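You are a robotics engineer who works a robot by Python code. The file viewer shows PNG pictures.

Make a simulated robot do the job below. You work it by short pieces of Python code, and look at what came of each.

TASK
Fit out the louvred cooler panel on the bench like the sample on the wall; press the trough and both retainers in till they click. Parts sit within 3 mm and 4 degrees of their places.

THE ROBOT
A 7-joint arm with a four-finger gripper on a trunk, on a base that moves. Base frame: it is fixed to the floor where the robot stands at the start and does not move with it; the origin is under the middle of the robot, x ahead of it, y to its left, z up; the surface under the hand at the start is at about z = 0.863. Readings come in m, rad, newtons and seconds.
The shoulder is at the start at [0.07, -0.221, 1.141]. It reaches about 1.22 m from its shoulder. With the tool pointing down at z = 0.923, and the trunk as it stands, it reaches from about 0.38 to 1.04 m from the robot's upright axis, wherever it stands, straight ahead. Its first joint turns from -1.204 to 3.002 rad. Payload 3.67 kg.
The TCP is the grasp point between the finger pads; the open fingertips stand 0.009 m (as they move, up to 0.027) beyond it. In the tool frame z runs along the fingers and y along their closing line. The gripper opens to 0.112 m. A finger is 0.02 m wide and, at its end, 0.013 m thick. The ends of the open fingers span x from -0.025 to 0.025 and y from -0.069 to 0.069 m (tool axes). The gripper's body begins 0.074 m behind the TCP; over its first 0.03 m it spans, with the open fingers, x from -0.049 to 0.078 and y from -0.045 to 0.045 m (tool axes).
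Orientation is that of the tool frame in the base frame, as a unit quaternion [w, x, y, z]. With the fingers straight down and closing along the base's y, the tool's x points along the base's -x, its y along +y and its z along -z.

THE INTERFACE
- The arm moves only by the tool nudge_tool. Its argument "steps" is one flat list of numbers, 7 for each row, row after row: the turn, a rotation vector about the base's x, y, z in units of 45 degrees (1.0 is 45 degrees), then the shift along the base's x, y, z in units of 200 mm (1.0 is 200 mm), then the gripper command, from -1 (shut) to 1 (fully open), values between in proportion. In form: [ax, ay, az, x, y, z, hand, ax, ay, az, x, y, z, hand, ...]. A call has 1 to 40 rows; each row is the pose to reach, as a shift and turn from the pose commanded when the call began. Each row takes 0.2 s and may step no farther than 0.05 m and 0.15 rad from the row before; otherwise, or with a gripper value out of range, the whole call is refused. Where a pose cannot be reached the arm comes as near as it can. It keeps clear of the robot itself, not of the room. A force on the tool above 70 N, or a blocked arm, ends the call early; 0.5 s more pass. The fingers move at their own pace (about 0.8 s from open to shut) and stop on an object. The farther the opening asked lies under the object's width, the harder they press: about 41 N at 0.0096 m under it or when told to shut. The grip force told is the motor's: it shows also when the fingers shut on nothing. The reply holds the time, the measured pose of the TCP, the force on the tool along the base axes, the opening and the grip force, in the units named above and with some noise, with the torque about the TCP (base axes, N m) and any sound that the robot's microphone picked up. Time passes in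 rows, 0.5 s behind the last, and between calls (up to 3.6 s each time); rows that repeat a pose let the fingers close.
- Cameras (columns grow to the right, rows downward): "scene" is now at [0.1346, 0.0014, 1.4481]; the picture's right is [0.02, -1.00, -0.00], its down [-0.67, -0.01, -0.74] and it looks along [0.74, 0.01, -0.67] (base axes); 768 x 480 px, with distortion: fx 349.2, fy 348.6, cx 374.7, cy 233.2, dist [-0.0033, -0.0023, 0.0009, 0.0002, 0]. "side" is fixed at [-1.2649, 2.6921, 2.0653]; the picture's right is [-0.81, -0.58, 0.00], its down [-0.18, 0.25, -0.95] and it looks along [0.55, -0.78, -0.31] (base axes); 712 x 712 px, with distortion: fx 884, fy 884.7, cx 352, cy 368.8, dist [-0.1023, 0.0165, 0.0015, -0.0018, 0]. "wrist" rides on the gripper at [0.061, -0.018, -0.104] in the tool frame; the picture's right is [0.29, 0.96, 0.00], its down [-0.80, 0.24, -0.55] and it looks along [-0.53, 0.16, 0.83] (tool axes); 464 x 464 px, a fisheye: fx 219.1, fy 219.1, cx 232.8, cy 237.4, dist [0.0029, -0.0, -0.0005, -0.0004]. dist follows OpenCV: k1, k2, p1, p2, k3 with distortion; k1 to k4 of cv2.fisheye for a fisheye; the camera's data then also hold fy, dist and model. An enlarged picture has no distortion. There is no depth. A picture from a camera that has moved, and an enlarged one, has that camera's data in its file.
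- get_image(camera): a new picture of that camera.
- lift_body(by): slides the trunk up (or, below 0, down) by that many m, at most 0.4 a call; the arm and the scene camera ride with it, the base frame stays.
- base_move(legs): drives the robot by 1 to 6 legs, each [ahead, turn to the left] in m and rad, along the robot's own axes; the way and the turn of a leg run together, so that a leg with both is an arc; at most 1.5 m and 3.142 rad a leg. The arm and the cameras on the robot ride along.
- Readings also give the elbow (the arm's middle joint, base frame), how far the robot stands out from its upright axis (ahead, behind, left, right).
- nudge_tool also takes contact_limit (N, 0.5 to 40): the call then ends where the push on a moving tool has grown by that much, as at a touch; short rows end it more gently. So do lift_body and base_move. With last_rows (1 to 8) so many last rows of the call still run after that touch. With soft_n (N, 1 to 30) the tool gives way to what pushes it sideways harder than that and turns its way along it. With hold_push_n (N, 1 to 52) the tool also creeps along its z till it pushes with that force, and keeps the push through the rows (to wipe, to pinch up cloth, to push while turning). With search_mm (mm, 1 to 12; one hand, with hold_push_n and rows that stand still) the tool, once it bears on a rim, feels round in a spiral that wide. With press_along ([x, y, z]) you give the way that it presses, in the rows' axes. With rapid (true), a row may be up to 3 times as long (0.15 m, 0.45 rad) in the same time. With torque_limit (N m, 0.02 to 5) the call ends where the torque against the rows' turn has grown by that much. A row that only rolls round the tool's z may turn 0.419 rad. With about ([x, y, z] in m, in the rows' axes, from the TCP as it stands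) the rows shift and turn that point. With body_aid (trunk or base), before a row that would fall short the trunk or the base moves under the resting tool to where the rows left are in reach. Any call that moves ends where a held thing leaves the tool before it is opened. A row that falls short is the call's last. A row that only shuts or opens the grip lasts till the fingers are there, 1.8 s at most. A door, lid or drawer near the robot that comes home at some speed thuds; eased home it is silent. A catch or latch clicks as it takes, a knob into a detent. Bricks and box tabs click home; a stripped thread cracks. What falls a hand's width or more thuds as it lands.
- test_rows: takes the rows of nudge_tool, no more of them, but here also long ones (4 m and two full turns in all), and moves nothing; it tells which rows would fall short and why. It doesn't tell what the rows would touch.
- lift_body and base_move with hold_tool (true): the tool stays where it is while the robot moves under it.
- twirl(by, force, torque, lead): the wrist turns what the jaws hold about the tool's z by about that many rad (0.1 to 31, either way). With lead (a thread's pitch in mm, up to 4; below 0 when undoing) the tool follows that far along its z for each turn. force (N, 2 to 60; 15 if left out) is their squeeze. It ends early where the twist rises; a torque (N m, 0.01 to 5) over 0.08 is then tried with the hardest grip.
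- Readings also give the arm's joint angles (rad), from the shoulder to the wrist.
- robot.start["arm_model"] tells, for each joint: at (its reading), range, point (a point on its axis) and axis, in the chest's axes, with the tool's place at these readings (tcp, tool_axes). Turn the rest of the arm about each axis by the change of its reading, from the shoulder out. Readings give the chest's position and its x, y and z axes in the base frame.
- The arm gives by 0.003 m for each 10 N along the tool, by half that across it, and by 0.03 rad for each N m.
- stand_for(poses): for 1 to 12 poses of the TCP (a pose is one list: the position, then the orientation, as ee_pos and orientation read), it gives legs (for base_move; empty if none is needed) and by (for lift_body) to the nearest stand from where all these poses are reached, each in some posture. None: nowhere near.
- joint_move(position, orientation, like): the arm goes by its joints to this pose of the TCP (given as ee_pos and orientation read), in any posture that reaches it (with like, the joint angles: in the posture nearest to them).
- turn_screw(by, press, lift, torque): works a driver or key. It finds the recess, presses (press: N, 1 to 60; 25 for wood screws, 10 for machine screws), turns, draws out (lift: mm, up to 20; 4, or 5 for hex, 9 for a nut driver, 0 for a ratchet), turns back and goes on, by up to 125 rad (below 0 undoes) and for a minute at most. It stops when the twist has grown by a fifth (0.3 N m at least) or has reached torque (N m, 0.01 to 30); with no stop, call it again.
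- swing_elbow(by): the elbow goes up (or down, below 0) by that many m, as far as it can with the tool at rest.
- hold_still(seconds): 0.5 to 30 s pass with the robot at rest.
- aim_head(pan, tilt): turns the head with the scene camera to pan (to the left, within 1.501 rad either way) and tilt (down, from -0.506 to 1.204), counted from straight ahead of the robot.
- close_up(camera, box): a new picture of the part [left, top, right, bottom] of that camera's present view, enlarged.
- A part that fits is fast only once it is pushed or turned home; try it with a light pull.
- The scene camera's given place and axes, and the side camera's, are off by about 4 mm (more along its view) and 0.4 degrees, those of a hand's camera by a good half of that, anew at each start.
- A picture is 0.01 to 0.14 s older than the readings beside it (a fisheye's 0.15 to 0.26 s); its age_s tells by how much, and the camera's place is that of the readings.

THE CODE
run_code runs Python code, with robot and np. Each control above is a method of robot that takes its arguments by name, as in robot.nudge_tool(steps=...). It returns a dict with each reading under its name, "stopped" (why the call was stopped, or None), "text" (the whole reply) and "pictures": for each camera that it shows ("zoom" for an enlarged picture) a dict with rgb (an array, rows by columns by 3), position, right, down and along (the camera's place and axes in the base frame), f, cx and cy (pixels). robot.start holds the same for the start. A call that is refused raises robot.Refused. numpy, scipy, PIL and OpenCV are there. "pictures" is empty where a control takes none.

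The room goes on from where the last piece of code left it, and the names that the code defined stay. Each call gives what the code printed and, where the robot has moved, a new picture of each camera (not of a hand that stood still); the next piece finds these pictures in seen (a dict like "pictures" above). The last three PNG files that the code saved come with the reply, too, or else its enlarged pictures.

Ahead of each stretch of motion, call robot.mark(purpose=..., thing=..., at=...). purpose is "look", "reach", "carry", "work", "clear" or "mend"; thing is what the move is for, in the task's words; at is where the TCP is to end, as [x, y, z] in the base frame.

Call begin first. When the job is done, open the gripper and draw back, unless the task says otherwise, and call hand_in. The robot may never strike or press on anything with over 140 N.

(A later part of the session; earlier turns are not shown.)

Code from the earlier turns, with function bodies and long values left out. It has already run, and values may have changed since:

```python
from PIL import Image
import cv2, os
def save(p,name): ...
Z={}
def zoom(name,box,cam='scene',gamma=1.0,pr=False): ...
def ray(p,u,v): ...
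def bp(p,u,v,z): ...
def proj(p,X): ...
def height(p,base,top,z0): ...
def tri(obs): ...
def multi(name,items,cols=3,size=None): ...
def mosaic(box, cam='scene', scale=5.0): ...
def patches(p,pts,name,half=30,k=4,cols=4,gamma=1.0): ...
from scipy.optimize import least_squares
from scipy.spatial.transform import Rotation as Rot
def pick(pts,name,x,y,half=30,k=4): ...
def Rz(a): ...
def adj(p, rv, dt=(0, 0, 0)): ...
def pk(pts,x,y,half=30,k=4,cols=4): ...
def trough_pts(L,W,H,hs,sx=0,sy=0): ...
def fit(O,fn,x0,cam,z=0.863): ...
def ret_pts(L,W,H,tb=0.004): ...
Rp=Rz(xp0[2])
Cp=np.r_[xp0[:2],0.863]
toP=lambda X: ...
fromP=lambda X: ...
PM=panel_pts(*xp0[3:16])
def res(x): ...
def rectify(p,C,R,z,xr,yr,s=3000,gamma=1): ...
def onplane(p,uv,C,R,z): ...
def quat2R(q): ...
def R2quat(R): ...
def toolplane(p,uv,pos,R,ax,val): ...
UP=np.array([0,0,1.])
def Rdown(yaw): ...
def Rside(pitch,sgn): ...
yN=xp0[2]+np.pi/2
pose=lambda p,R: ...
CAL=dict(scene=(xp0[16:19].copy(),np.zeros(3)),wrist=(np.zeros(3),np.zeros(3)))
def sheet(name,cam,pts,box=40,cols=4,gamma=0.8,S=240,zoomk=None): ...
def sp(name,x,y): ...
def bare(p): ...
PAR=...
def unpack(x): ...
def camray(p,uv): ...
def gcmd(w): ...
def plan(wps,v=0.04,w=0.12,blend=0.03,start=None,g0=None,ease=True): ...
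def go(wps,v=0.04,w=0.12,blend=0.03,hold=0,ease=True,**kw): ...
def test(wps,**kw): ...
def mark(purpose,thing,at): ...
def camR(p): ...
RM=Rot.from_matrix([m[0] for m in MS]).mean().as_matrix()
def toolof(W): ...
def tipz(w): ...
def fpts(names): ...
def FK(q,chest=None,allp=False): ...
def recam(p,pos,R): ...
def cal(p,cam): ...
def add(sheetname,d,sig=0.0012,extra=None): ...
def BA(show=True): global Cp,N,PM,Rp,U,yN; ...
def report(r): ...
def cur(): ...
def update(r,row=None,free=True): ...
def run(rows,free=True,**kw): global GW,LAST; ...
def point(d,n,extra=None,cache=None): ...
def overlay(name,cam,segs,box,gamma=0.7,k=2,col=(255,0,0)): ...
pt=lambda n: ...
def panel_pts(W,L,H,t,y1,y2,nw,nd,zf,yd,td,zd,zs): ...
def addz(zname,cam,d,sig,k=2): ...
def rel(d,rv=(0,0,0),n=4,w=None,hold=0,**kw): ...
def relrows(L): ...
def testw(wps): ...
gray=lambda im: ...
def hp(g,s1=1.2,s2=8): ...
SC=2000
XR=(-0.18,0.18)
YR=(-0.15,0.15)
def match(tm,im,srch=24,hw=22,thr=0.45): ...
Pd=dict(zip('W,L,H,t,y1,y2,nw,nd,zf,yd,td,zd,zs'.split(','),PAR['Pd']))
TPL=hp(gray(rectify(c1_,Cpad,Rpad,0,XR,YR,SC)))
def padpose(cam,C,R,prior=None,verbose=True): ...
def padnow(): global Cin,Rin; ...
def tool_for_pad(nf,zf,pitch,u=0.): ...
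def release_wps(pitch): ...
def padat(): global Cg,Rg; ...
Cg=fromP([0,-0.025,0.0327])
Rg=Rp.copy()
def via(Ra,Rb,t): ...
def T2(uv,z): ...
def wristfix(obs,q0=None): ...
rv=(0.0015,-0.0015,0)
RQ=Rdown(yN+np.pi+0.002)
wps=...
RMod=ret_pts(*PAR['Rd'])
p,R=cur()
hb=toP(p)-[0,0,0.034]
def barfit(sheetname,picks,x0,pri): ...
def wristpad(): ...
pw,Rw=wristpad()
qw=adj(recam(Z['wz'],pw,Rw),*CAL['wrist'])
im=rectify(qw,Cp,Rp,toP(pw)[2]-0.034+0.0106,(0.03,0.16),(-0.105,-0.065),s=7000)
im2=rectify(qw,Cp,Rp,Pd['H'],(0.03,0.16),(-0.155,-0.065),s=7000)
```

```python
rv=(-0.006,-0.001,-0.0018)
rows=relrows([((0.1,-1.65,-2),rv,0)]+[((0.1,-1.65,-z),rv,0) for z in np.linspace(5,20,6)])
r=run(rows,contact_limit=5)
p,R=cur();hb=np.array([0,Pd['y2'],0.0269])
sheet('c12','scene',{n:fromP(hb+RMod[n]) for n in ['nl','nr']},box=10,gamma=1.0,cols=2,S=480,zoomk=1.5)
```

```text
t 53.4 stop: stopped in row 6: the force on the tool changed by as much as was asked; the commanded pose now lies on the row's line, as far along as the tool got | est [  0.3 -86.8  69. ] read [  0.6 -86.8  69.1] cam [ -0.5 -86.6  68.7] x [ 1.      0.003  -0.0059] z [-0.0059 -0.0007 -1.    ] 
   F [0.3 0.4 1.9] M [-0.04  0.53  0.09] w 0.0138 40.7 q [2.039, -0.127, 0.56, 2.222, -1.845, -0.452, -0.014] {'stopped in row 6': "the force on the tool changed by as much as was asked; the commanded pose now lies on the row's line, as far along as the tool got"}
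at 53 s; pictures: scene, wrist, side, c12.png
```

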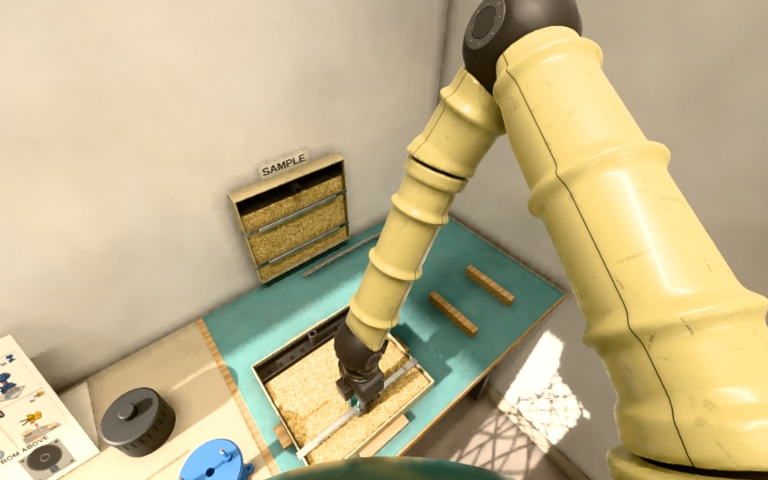

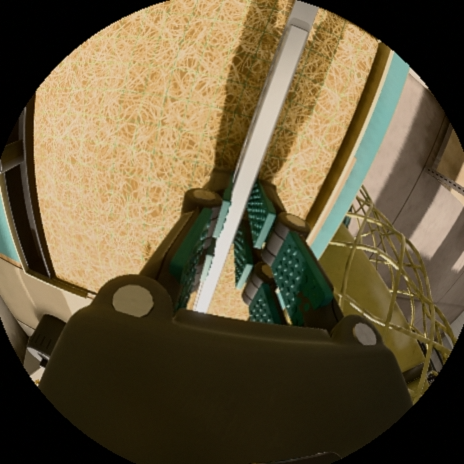

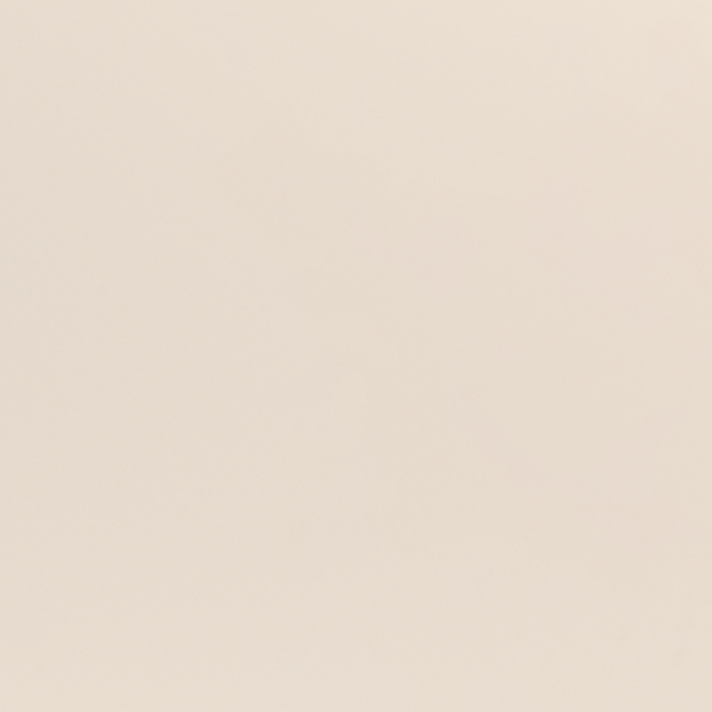

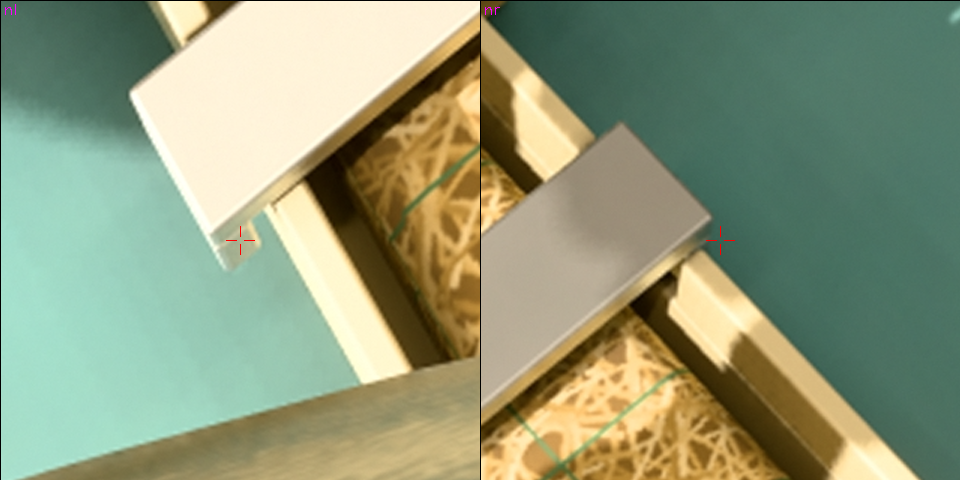

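```python
xb=barfit('c12',dict(nl=(212,236),fl=(128,92),nlb=(228,272),nr=(712,217),fr=(621,121)),np.r_[0,-0.0868,0.034,0,0.006,0],np.array([.01,.01,.0015,.01,.004,.02]))
Rb_=Rot.from_rotvec(xb[3:]).as_matrix()
print([np.round((xb[:3]+Rb_@[x,0,0.0073])*1000,2) for x in (-0.1545,0.1545)],Pd['y2'])
pw,Rw=wristpad();print('bar centre by wrist',toP(pw+Rw@[0,0,0.025])*1000,Rw[:,0]@Rp,Rw[:,2]@Rp)
```

```text
bar [ -1.9924 -85.4105  34.9895   3.6758   5.4756   2.991 ] sd [0.0974 0.2397 0.6613 8.7148 3.567  1.2492] 1.105337083403176
[array([-156.45,  -85.9 ,   43.13]), array([152.54, -84.97,  41.44])] -0.08494866717472783
41 matches
fix [ -1.6961 -84.2157  67.9702] [ 0.0006  0.0001 -0.0016] 2.1475385190640046
bar centre by wrist [ -1.846  -84.2172  42.9706] [ 1.      0.0014 -0.006 ] [-0.006  -0.0001 -1.    ]
at 53 s; pictures: 432_zoom.png, 433_zoom.png, 434_zoom.png
```

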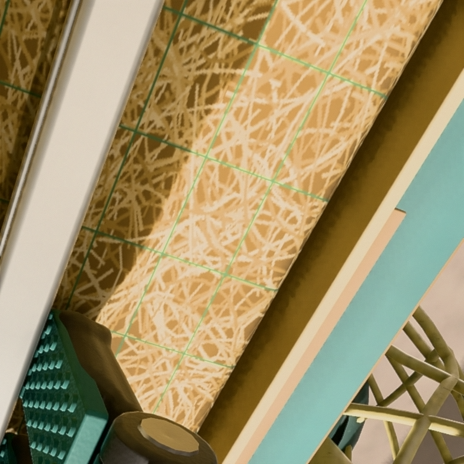

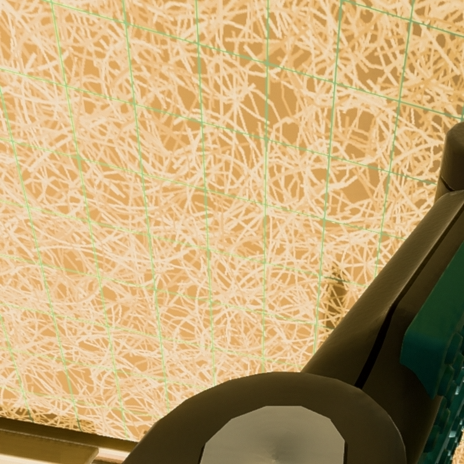

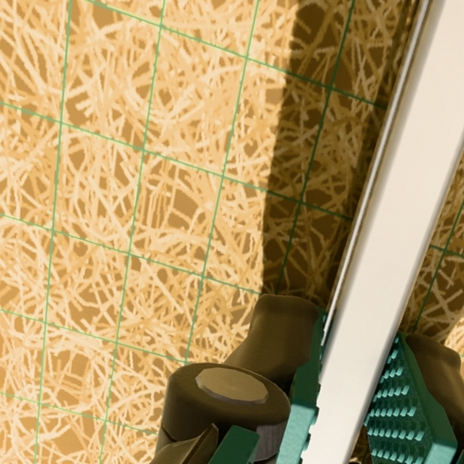

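```python
mark('mend','retainer',fromP([0,Pd['y2'],0.061]))
r=rel((0.4,0.25,2.5),(0,0,-0.003),n=1)
hb=np.array([0,Pd['y2'],0.036])
sheet('c12','scene',{n:fromP(hb+RMod[n]) for n in ['nl','nr']},box=10,gamma=1.3,cols=2,S=480,zoomk=1.5)
```

```text
t 53.9 stop: None | est [ -0.3 -86.   71.1] read [ -1.4 -85.2  70.5] cam [ -0.4 -86.5  71.5] x [ 1.      0.002  -0.0024] z [-0.0024 -0.0002 -1.    ] 
   F [-0.   0.4 -0.8] M [-0.01 -0.    0.  ] w 0.0138 40.9 q [2.046, -0.131, 0.564, 2.225, -1.84, -0.456, -0.012] {}
at 54 s; pictures: scene, wrist, side, c12.png
```

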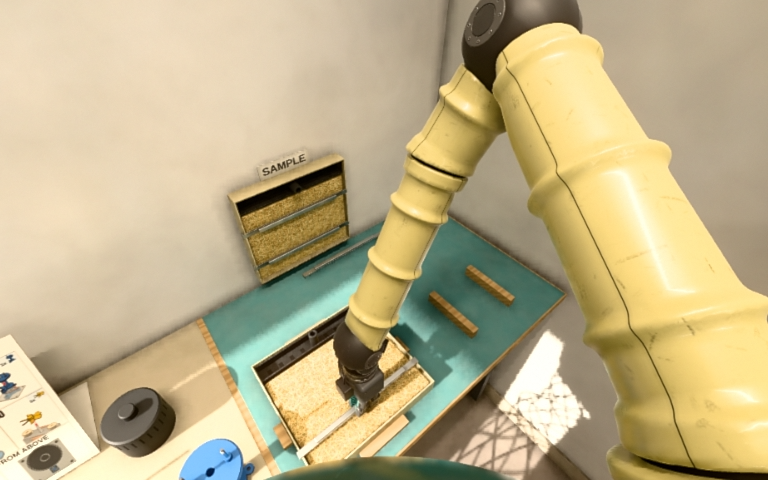

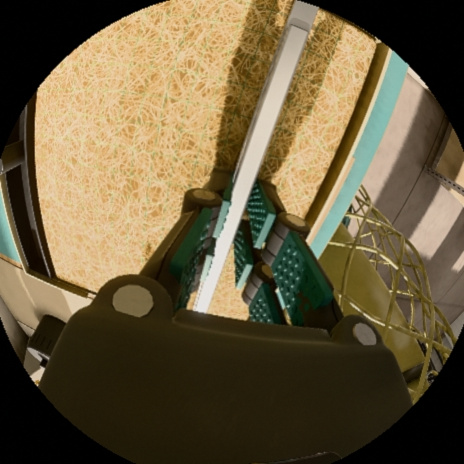

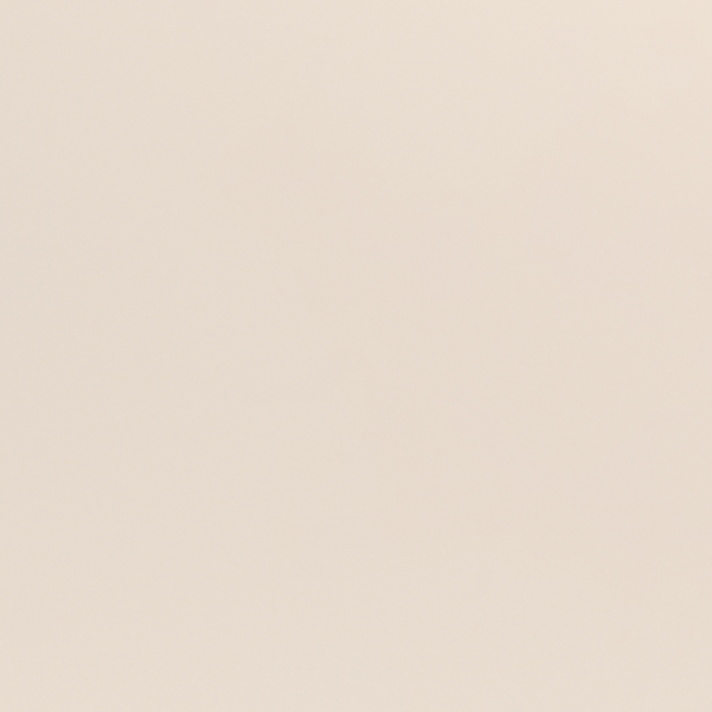

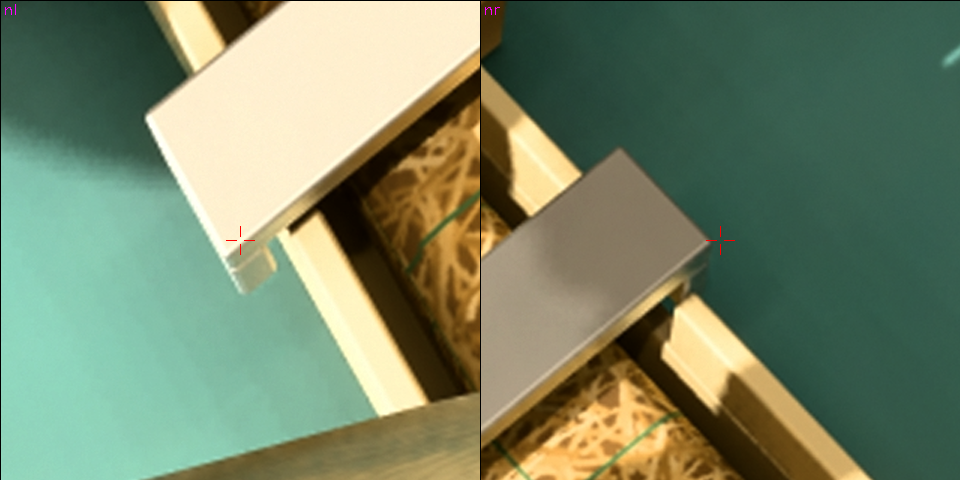

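```python
xb=barfit('c12',dict(nl=(226,258),fl=(143,116),nlb=(242,295),nr=(711,241),fr=(620,146)),np.r_[0,-0.085,0.036,0,0.003,0],np.array([.01,.01,.0004,.01,.002,.02]))
Rb_=Rot.from_rotvec(xb[3:]).as_matrix();E=[xb[:3]+Rb_@[x,0,0.0073] for x in (-0.1545,0.1545)];print(np.array(E)*1000)
dl=-0.0847-E[0][1];dr=-0.08495-E[1][1]
d=(-xb[0]*1000,(dl+dr)*500);rv=(0,-0.002,(dr-dl)/0.309*1.2);print(d,rv)
mark('carry','retainer',fromP([0,Pd['y2'],0.061]))
rows=relrows([((*d,0),rv,0)]+[((*d,-z),rv,0) for z in np.linspace(1.5,12,6)])
r=run(rows,contact_limit=5)
hb=np.array([0,Pd['y2'],0.0269])
sheet('c12','scene',{n:fromP(hb+RMod[n]) for n in ['nl','nr']},box=10,gamma=1.3,cols=2,S=480,zoomk=1.5)
```

```text
bar [ -1.5985 -85.2411  37.1189   2.0487  -1.3649   1.8524] sd [0.0813 0.1457 0.3062 8.7168 1.6978 0.7139] 2.7971924142653792
[[-156.108   -85.542    44.2077]
 [ 152.8912  -84.9701   44.63  ]]
(np.float64(1.5984610693255645), np.float64(0.4310405629685335)) (0, -0.002, np.float64(-0.003192129594535454))
t 55.3 stop: stopped in row 5: the force on the tool changed by as much as was asked; the commanded pose now lies on the row's line, as far along as the tool got | est [  1.9 -84.9  68.2] read [  2.1 -84.9  67.8] cam [  1.1 -84.9  69.7] x [ 1.     -0.0071  0.0027] z [ 0.0027 -0.0007 -1.    ] 
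   F [ 0.2 -0.3 -0.2] M [0.01 0.08 0.01] w 0.0138 41.3 q [2.04, -0.129, 0.559, 2.222, -1.845, -0.459, -0.003] {'stopped in row 5': "the force on the tool changed by as much as was asked; the commanded pose now lies on the row's line, as far along as the tool got"}
at 55 s; pictures: scene, wrist, side, c12.png
```

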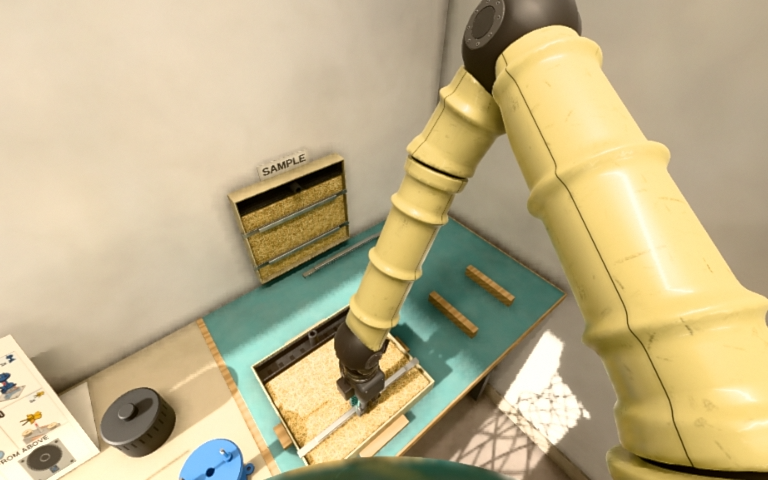

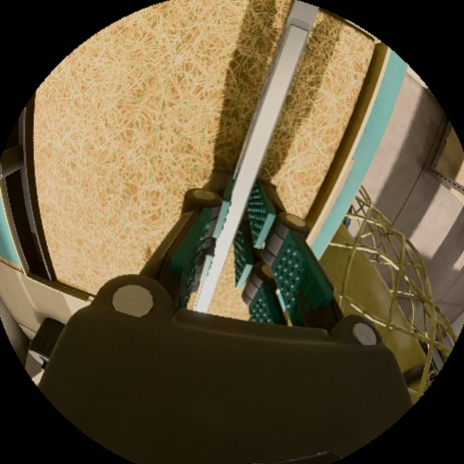

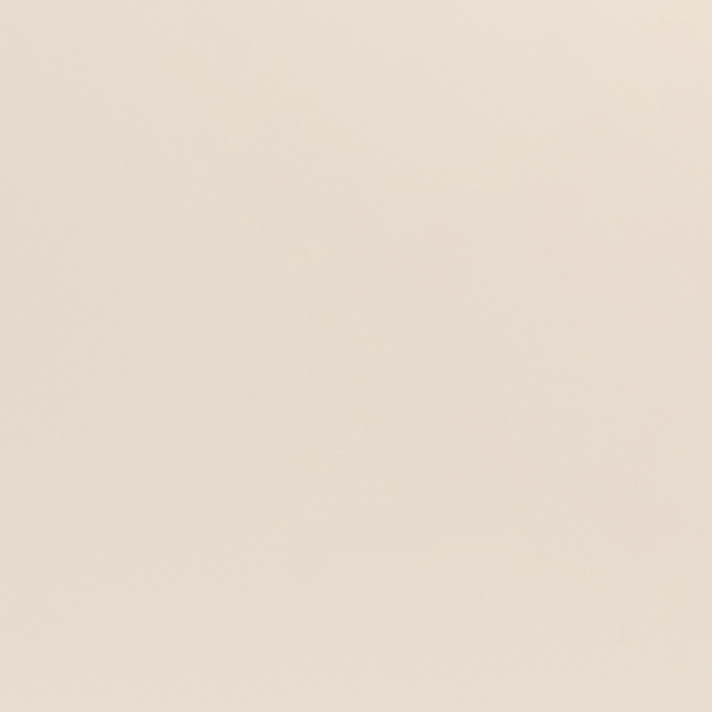

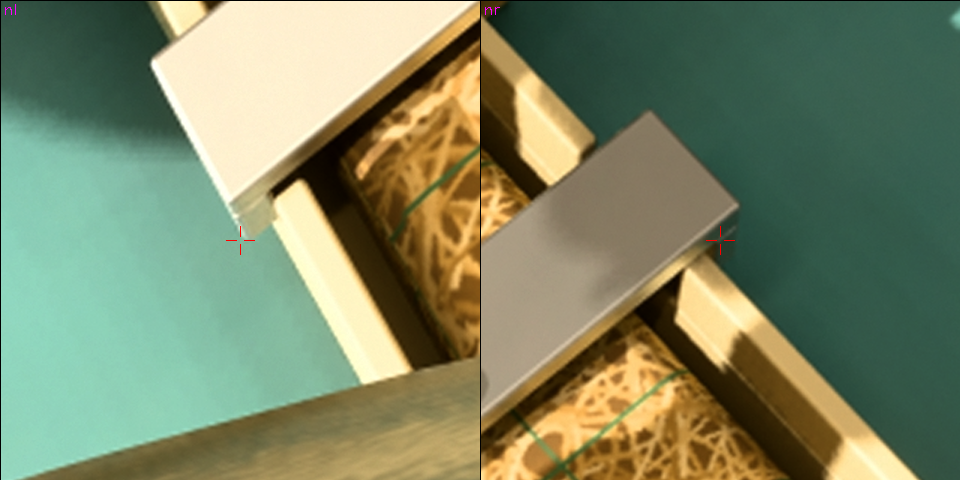

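```python
xb=barfit('c12',dict(nl=(232,205),fl=(149,62),nlb=(247,241),nr=(740,205),fr=(649,109)),np.r_[0,-0.085,0.0348,0,0,0],np.array([.01,.01,.0003,.01,.001,.02]))
Rb_=Rot.from_rotvec(xb[3:]).as_matrix();E=[xb[:3]+Rb_@[x,0,0.0073] for x in (-0.1545,0.1545)];print(np.array(E)*1000)
pw,Rw=wristpad();print('bar centre by wrist',toP(pw+Rw@[0,0,0.025])*1000,Rw[:,0]@Rp,Rw[:,2]@Rp)
zoom('wz',[180,140,310,270],cam='wrist',gamma=0.7)
sheet('c13','scene',{n:fromP([x,Pd['y2'],0.042]) for n,x in [('l',-0.1545),('r',0.1545)]},box=10,gamma=0.8,cols=2,S=600,zoomk=3.2)
```

```text
bar [  0.6128 -85.4454  35.1782   3.9613  -0.6252  -4.6687] sd [0.0787 0.1309 0.2373 8.7177 0.9413 0.5484] 1.260658299955623
[[-153.8901  -84.7528   42.383 ]
 [ 155.1065  -86.1958   42.5733]]
40 matches
fix [  0.5815 -84.3298  68.0233] [-0.0002 -0.0005 -0.0014] 1.373203370342302
bar centre by wrist [  0.6603 -84.352   43.0234] [ 1.     -0.0084  0.0032] [ 0.0032 -0.0009 -1.    ]
at 55 s; pictures: wz.png, c13.png
```

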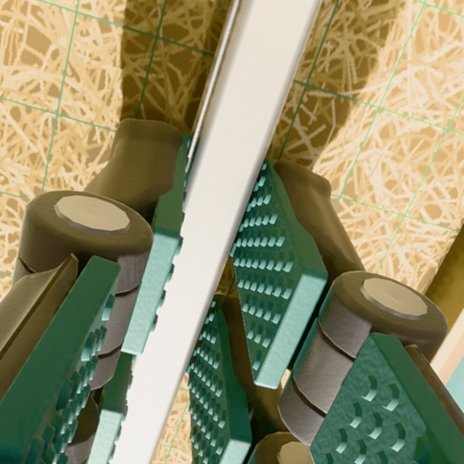

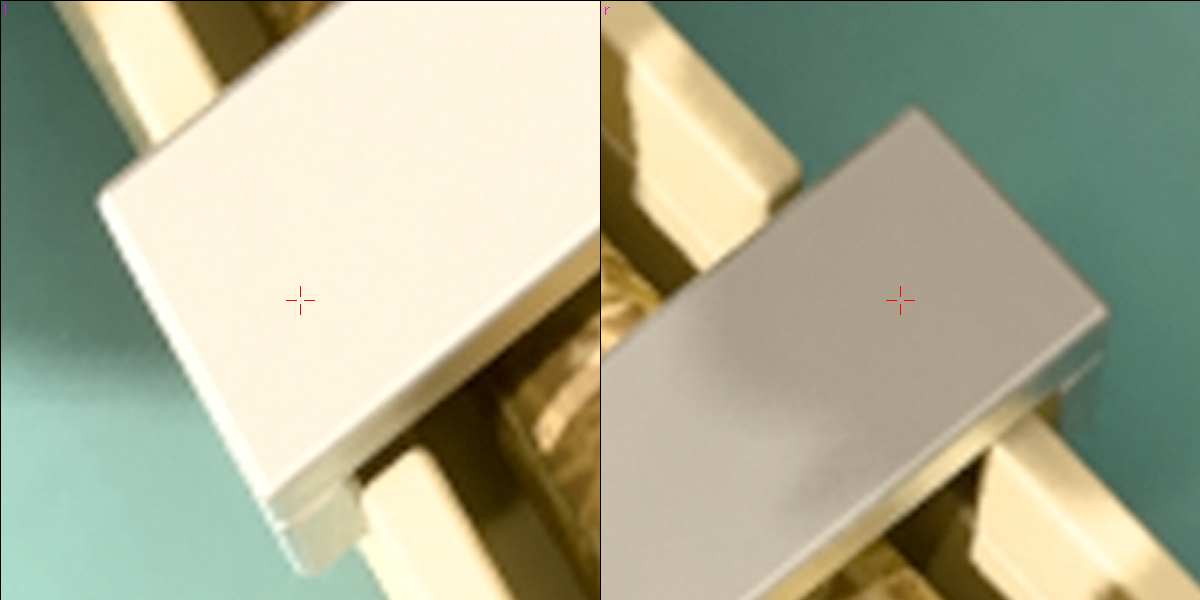

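```python
mark('mend','retainer',fromP([0,Pd['y2'],0.061]))
d=(-0.7,0.7);rv=(0,0,0.002)
r=run(relrows([((*d,0),rv,0),((*d,-0.6),rv,0),((*d,-2.0),rv,0)]),free=False)
sheet('c13','scene',{n:fromP([x,Pd['y2'],0.042]) for n,x in [('l',-0.1545),('r',0.1545)]},box=10,gamma=0.9,cols=2,S=600,zoomk=3.2)
```

```text
t 56.2 stop: None | est [  0.1 -84.5  67.3] read [ -0.4 -84.2  67.3] cam [  1.5 -85.4  67.2] x [ 0.9999 -0.0047  0.0117] z [ 0.0117 -0.0013 -0.9999] 
   F [-1.2 -0.3  3. ] M [ 0.   -0.33  0.04] w 0.0138 40.9 q [2.039, -0.136, 0.56, 2.218, -1.847, -0.466, 0.002] {}
at 56 s; pictures: scene, wrist, side, c13.png
```

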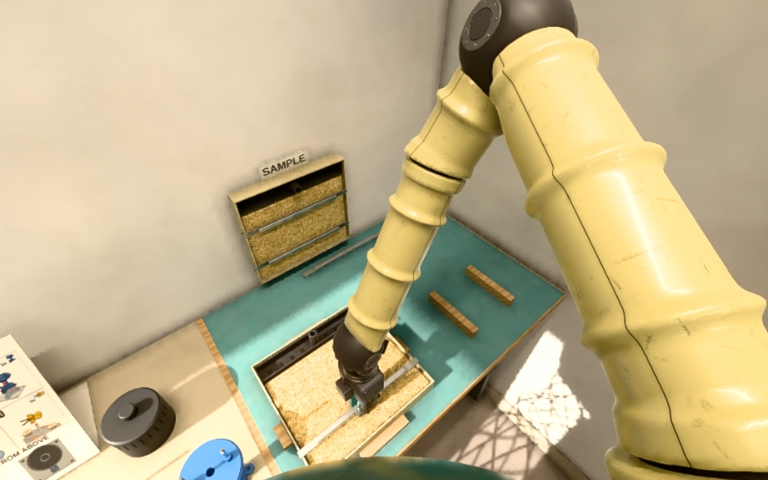

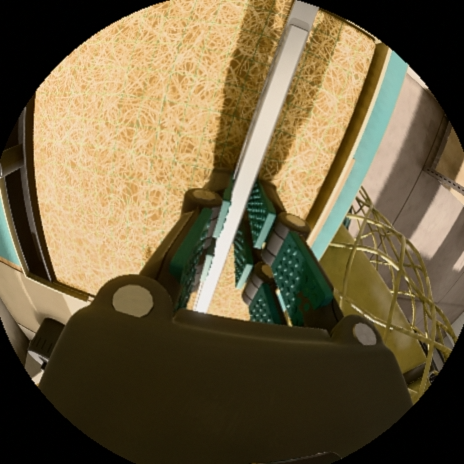

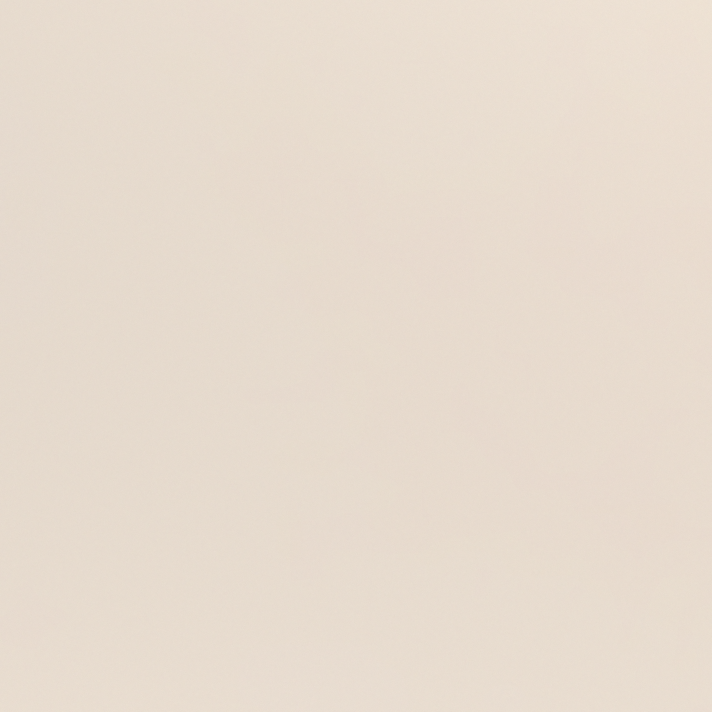

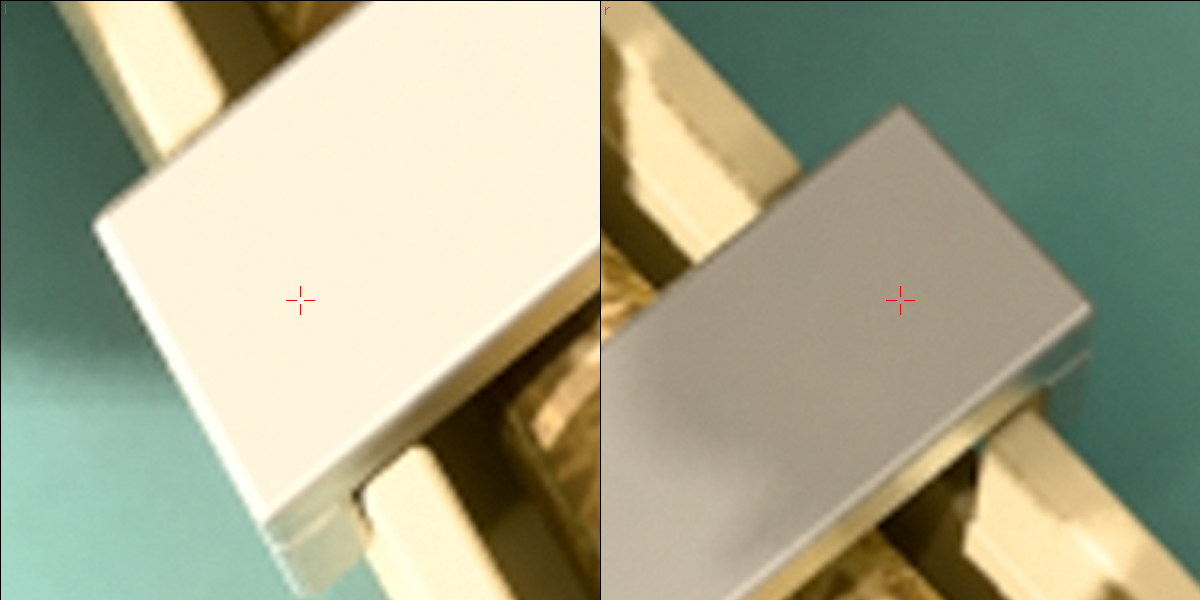

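```python
d=(0,0.6);rv=(0,0,0.0035)
r=run(relrows([((*d,0.4),rv,0),((*d,0),rv,0),((*d,-1.2),rv,0)]),free=False)
sheet('c13','scene',{n:fromP([x,Pd['y2'],0.042]) for n,x in [('l',-0.1545),('r',0.1545)]},box=10,gamma=0.9,cols=2,S=600,zoomk=3.2)
```

```text
t 57.1 stop: None | est [  0.2 -83.5  66.2] read [ -0.1 -83.4  66.3] cam [  0.9 -83.9  65.9] x [ 1.     -0.0006  0.0006] z [ 0.0006 -0.0046 -1.    ] 
   F [ 1.3 -1.5  0. ] M [-0.03  0.05  0.05] w 0.0138 40.5 q [2.035, -0.134, 0.557, 2.213, -1.84, -0.452, -0.016] {}
at 57 s; pictures: scene, wrist, side, c13.png
```

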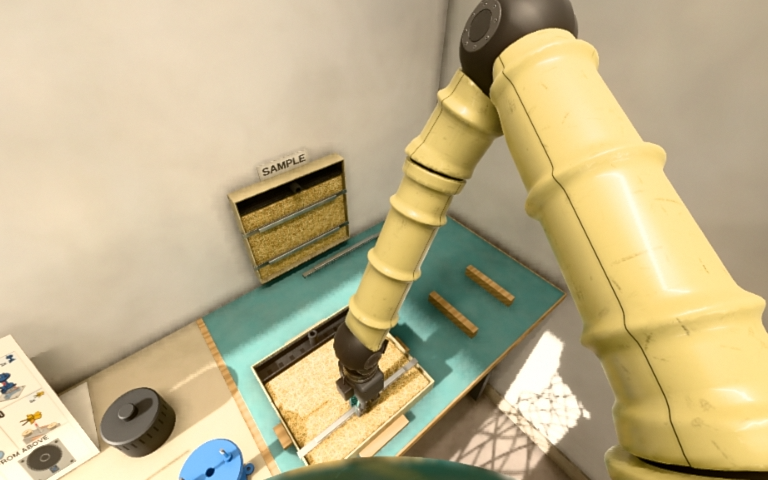

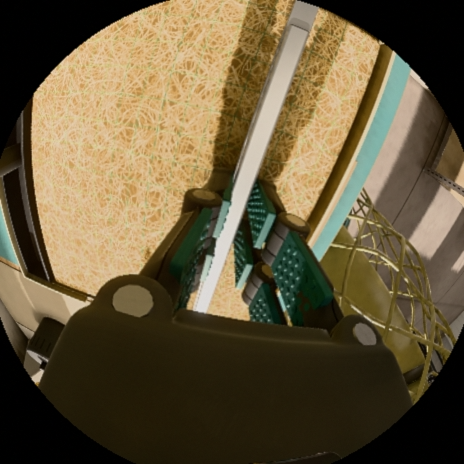

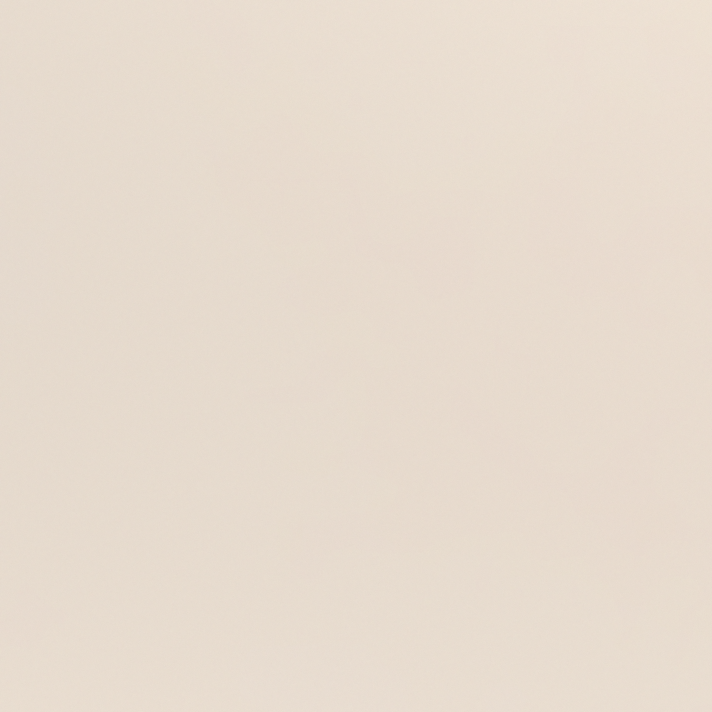

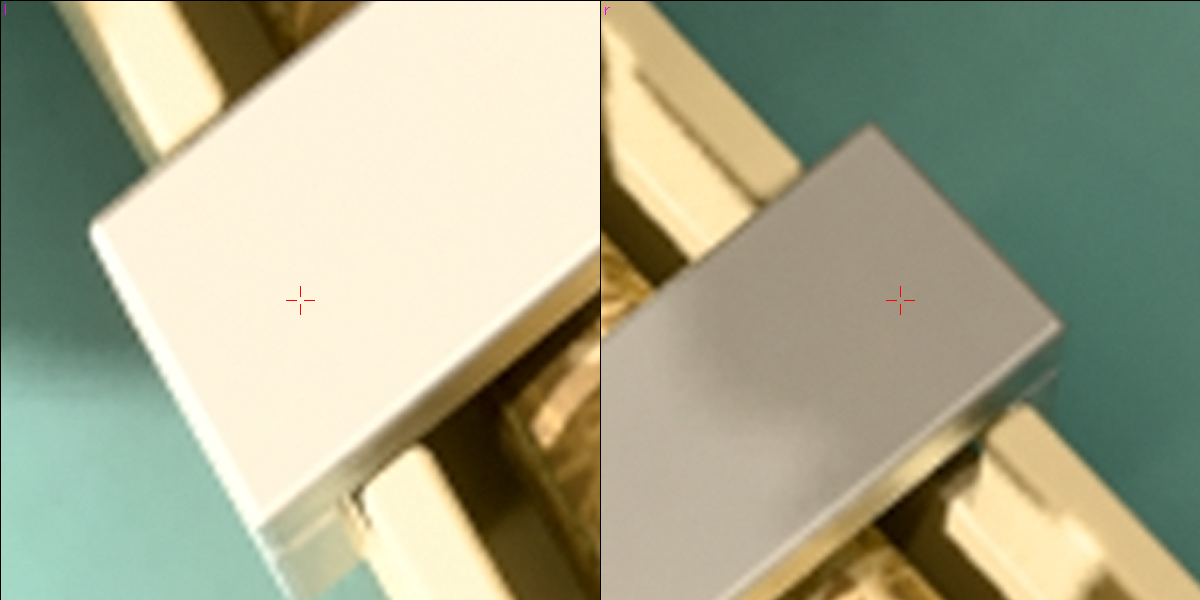

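```python
mark('work','retainer',fromP([0,Pd['y2'],0.061]))
d=(0.3,-0.4);rv=(0,0,0)
r=run(relrows([((*d,-z),rv,0) for z in (2.5,5,7.5,10,12)]),free=False,contact_limit=20)
hb=np.array([0,Pd['y2'],0.0269])
sheet('c12','scene',{n:fromP(hb+RMod[n]) for n in ['nl','nr']},box=10,gamma=1.0,cols=2,S=480,zoomk=1.5)
zoom('wz',[180,140,310,270],cam='wrist',gamma=0.7)
```

```text
t 58.9 stop: stopped in row 5: the force on the tool changed by as much as was asked; the commanded pose now lies on the row's line, as far along as the tool got | est [  0.3 -84.9  62. ] read [ -0.1 -84.9  62.4] cam [  1.6 -84.9  61.1] x [ 1.     -0.0001 -0.0024] z [-0.0024  0.0013 -1.    ] 
   F [-0.3 -1.7  0.9] M [ 0.1   0.04 -0.13] w 0.0138 40.6 q [2.023, -0.131, 0.553, 2.213, -1.868, -0.457, 0.003] {'heard': 'snap', 'stopped in row 5': "the force on the tool changed by as much as was asked; the commanded pose now lies on the row's line, as far along as the tool got"}
at 59 s; pictures: scene, wrist, side, c12.png, wz.png
```

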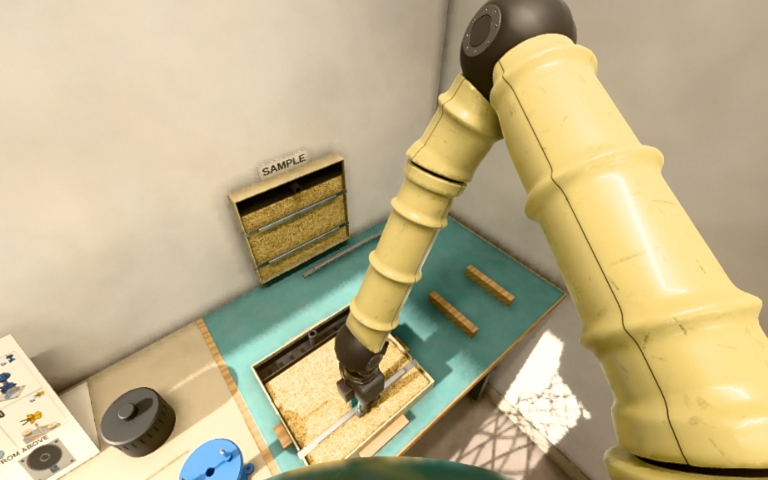

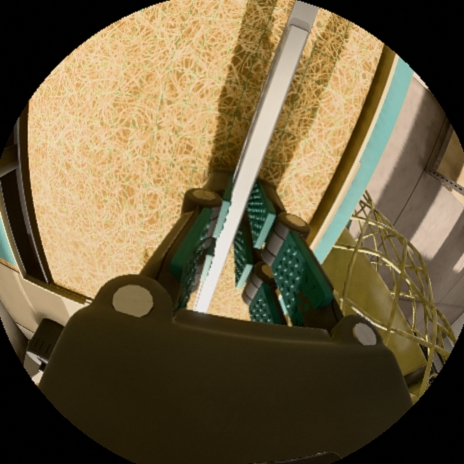

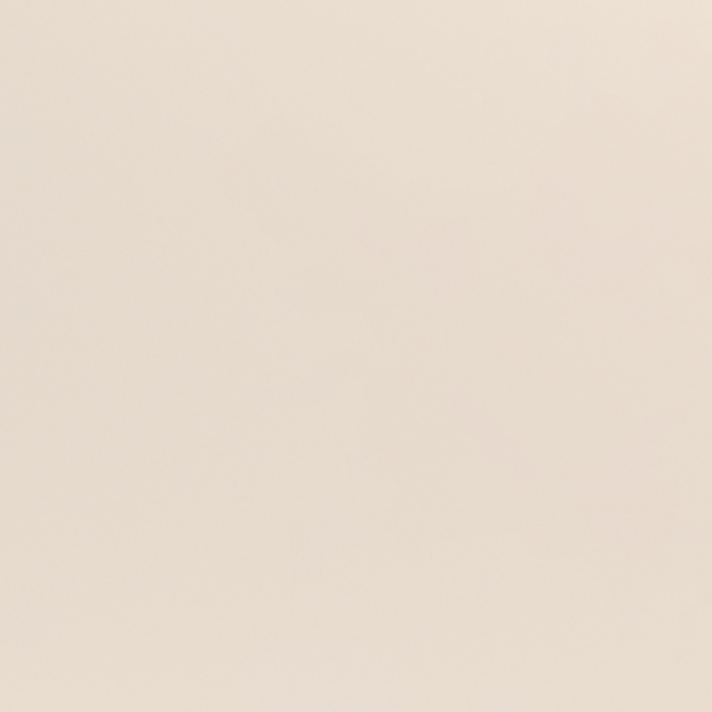

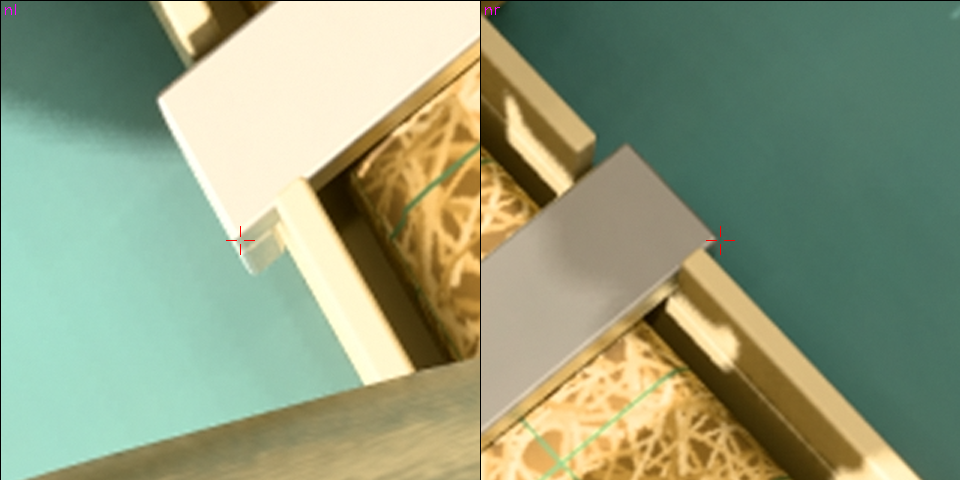

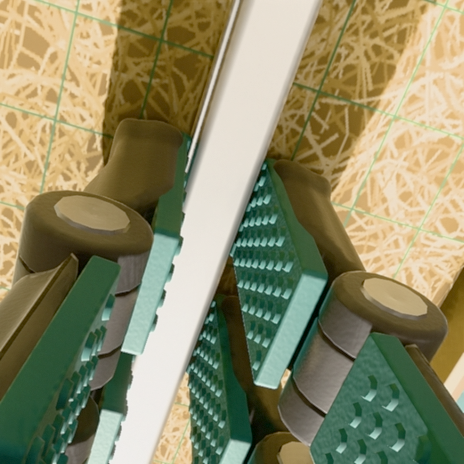

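```python
xseat=barfit('c12',dict(nl=(238,239),fl=(156,97),nlb=(253,275),nr=(717,239),fr=(627,143)),np.r_[0,-0.085,0.0272,0,0,0],np.array([.01,.01,.0004,.002,.0005,.02]))
r=rel((0,-0.3,2.4),n=1,free=False)
sheet('c12','scene',{n:fromP(hb+RMod[n]) for n in ['nl','nr']},box=10,gamma=1.0,cols=2,S=480,zoomk=1.5)
# size of the hand's parts, for the room beside the sample
p,R=cur()
def boxsegs(p,R,xr,yr,zr,col):
    c=[p+R@np.array([x,y,z]) for x in xr for y in yr for z in zr]
    return [(c[i],c[j],col) for i in range(8) for j in range(i) if bin(i^j).count('1')==1]
q=overlay('sz','scene',boxsegs(p,R,(-0.03,0.03),(-0.038,0.038),(-0.13,-0.074),(255,0,0))+boxsegs(p,R,(-0.049,-0.03),(-0.015,0.015),(-0.125,-0.085),(0,0,255)),[320,330,400,420],gamma=0.5,k=2)
```

```text
bar [ -0.2216 -84.7296  27.153    0.2224   0.0238  -0.1499] sd [0.0814 0.1128 0.2695 1.9875 0.494  0.4775] 1.213785663706779
t 59.3 stop: None | est [  0.4 -84.9  62. ] read [ -0.1 -84.9  62.4] cam [  1.7 -84.8  61.1] x [ 1.     -0.     -0.0024] z [-0.0024  0.0012 -1.    ] 
   F [-1.5 -1.8 -6.1] M [ 0.18  0.02 -0.07] w 0.0138 41.3 q [2.023, -0.131, 0.555, 2.213, -1.869, -0.457, 0.005] {}
at 59 s; pictures: scene, wrist, side, c12.png, sz.png
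```

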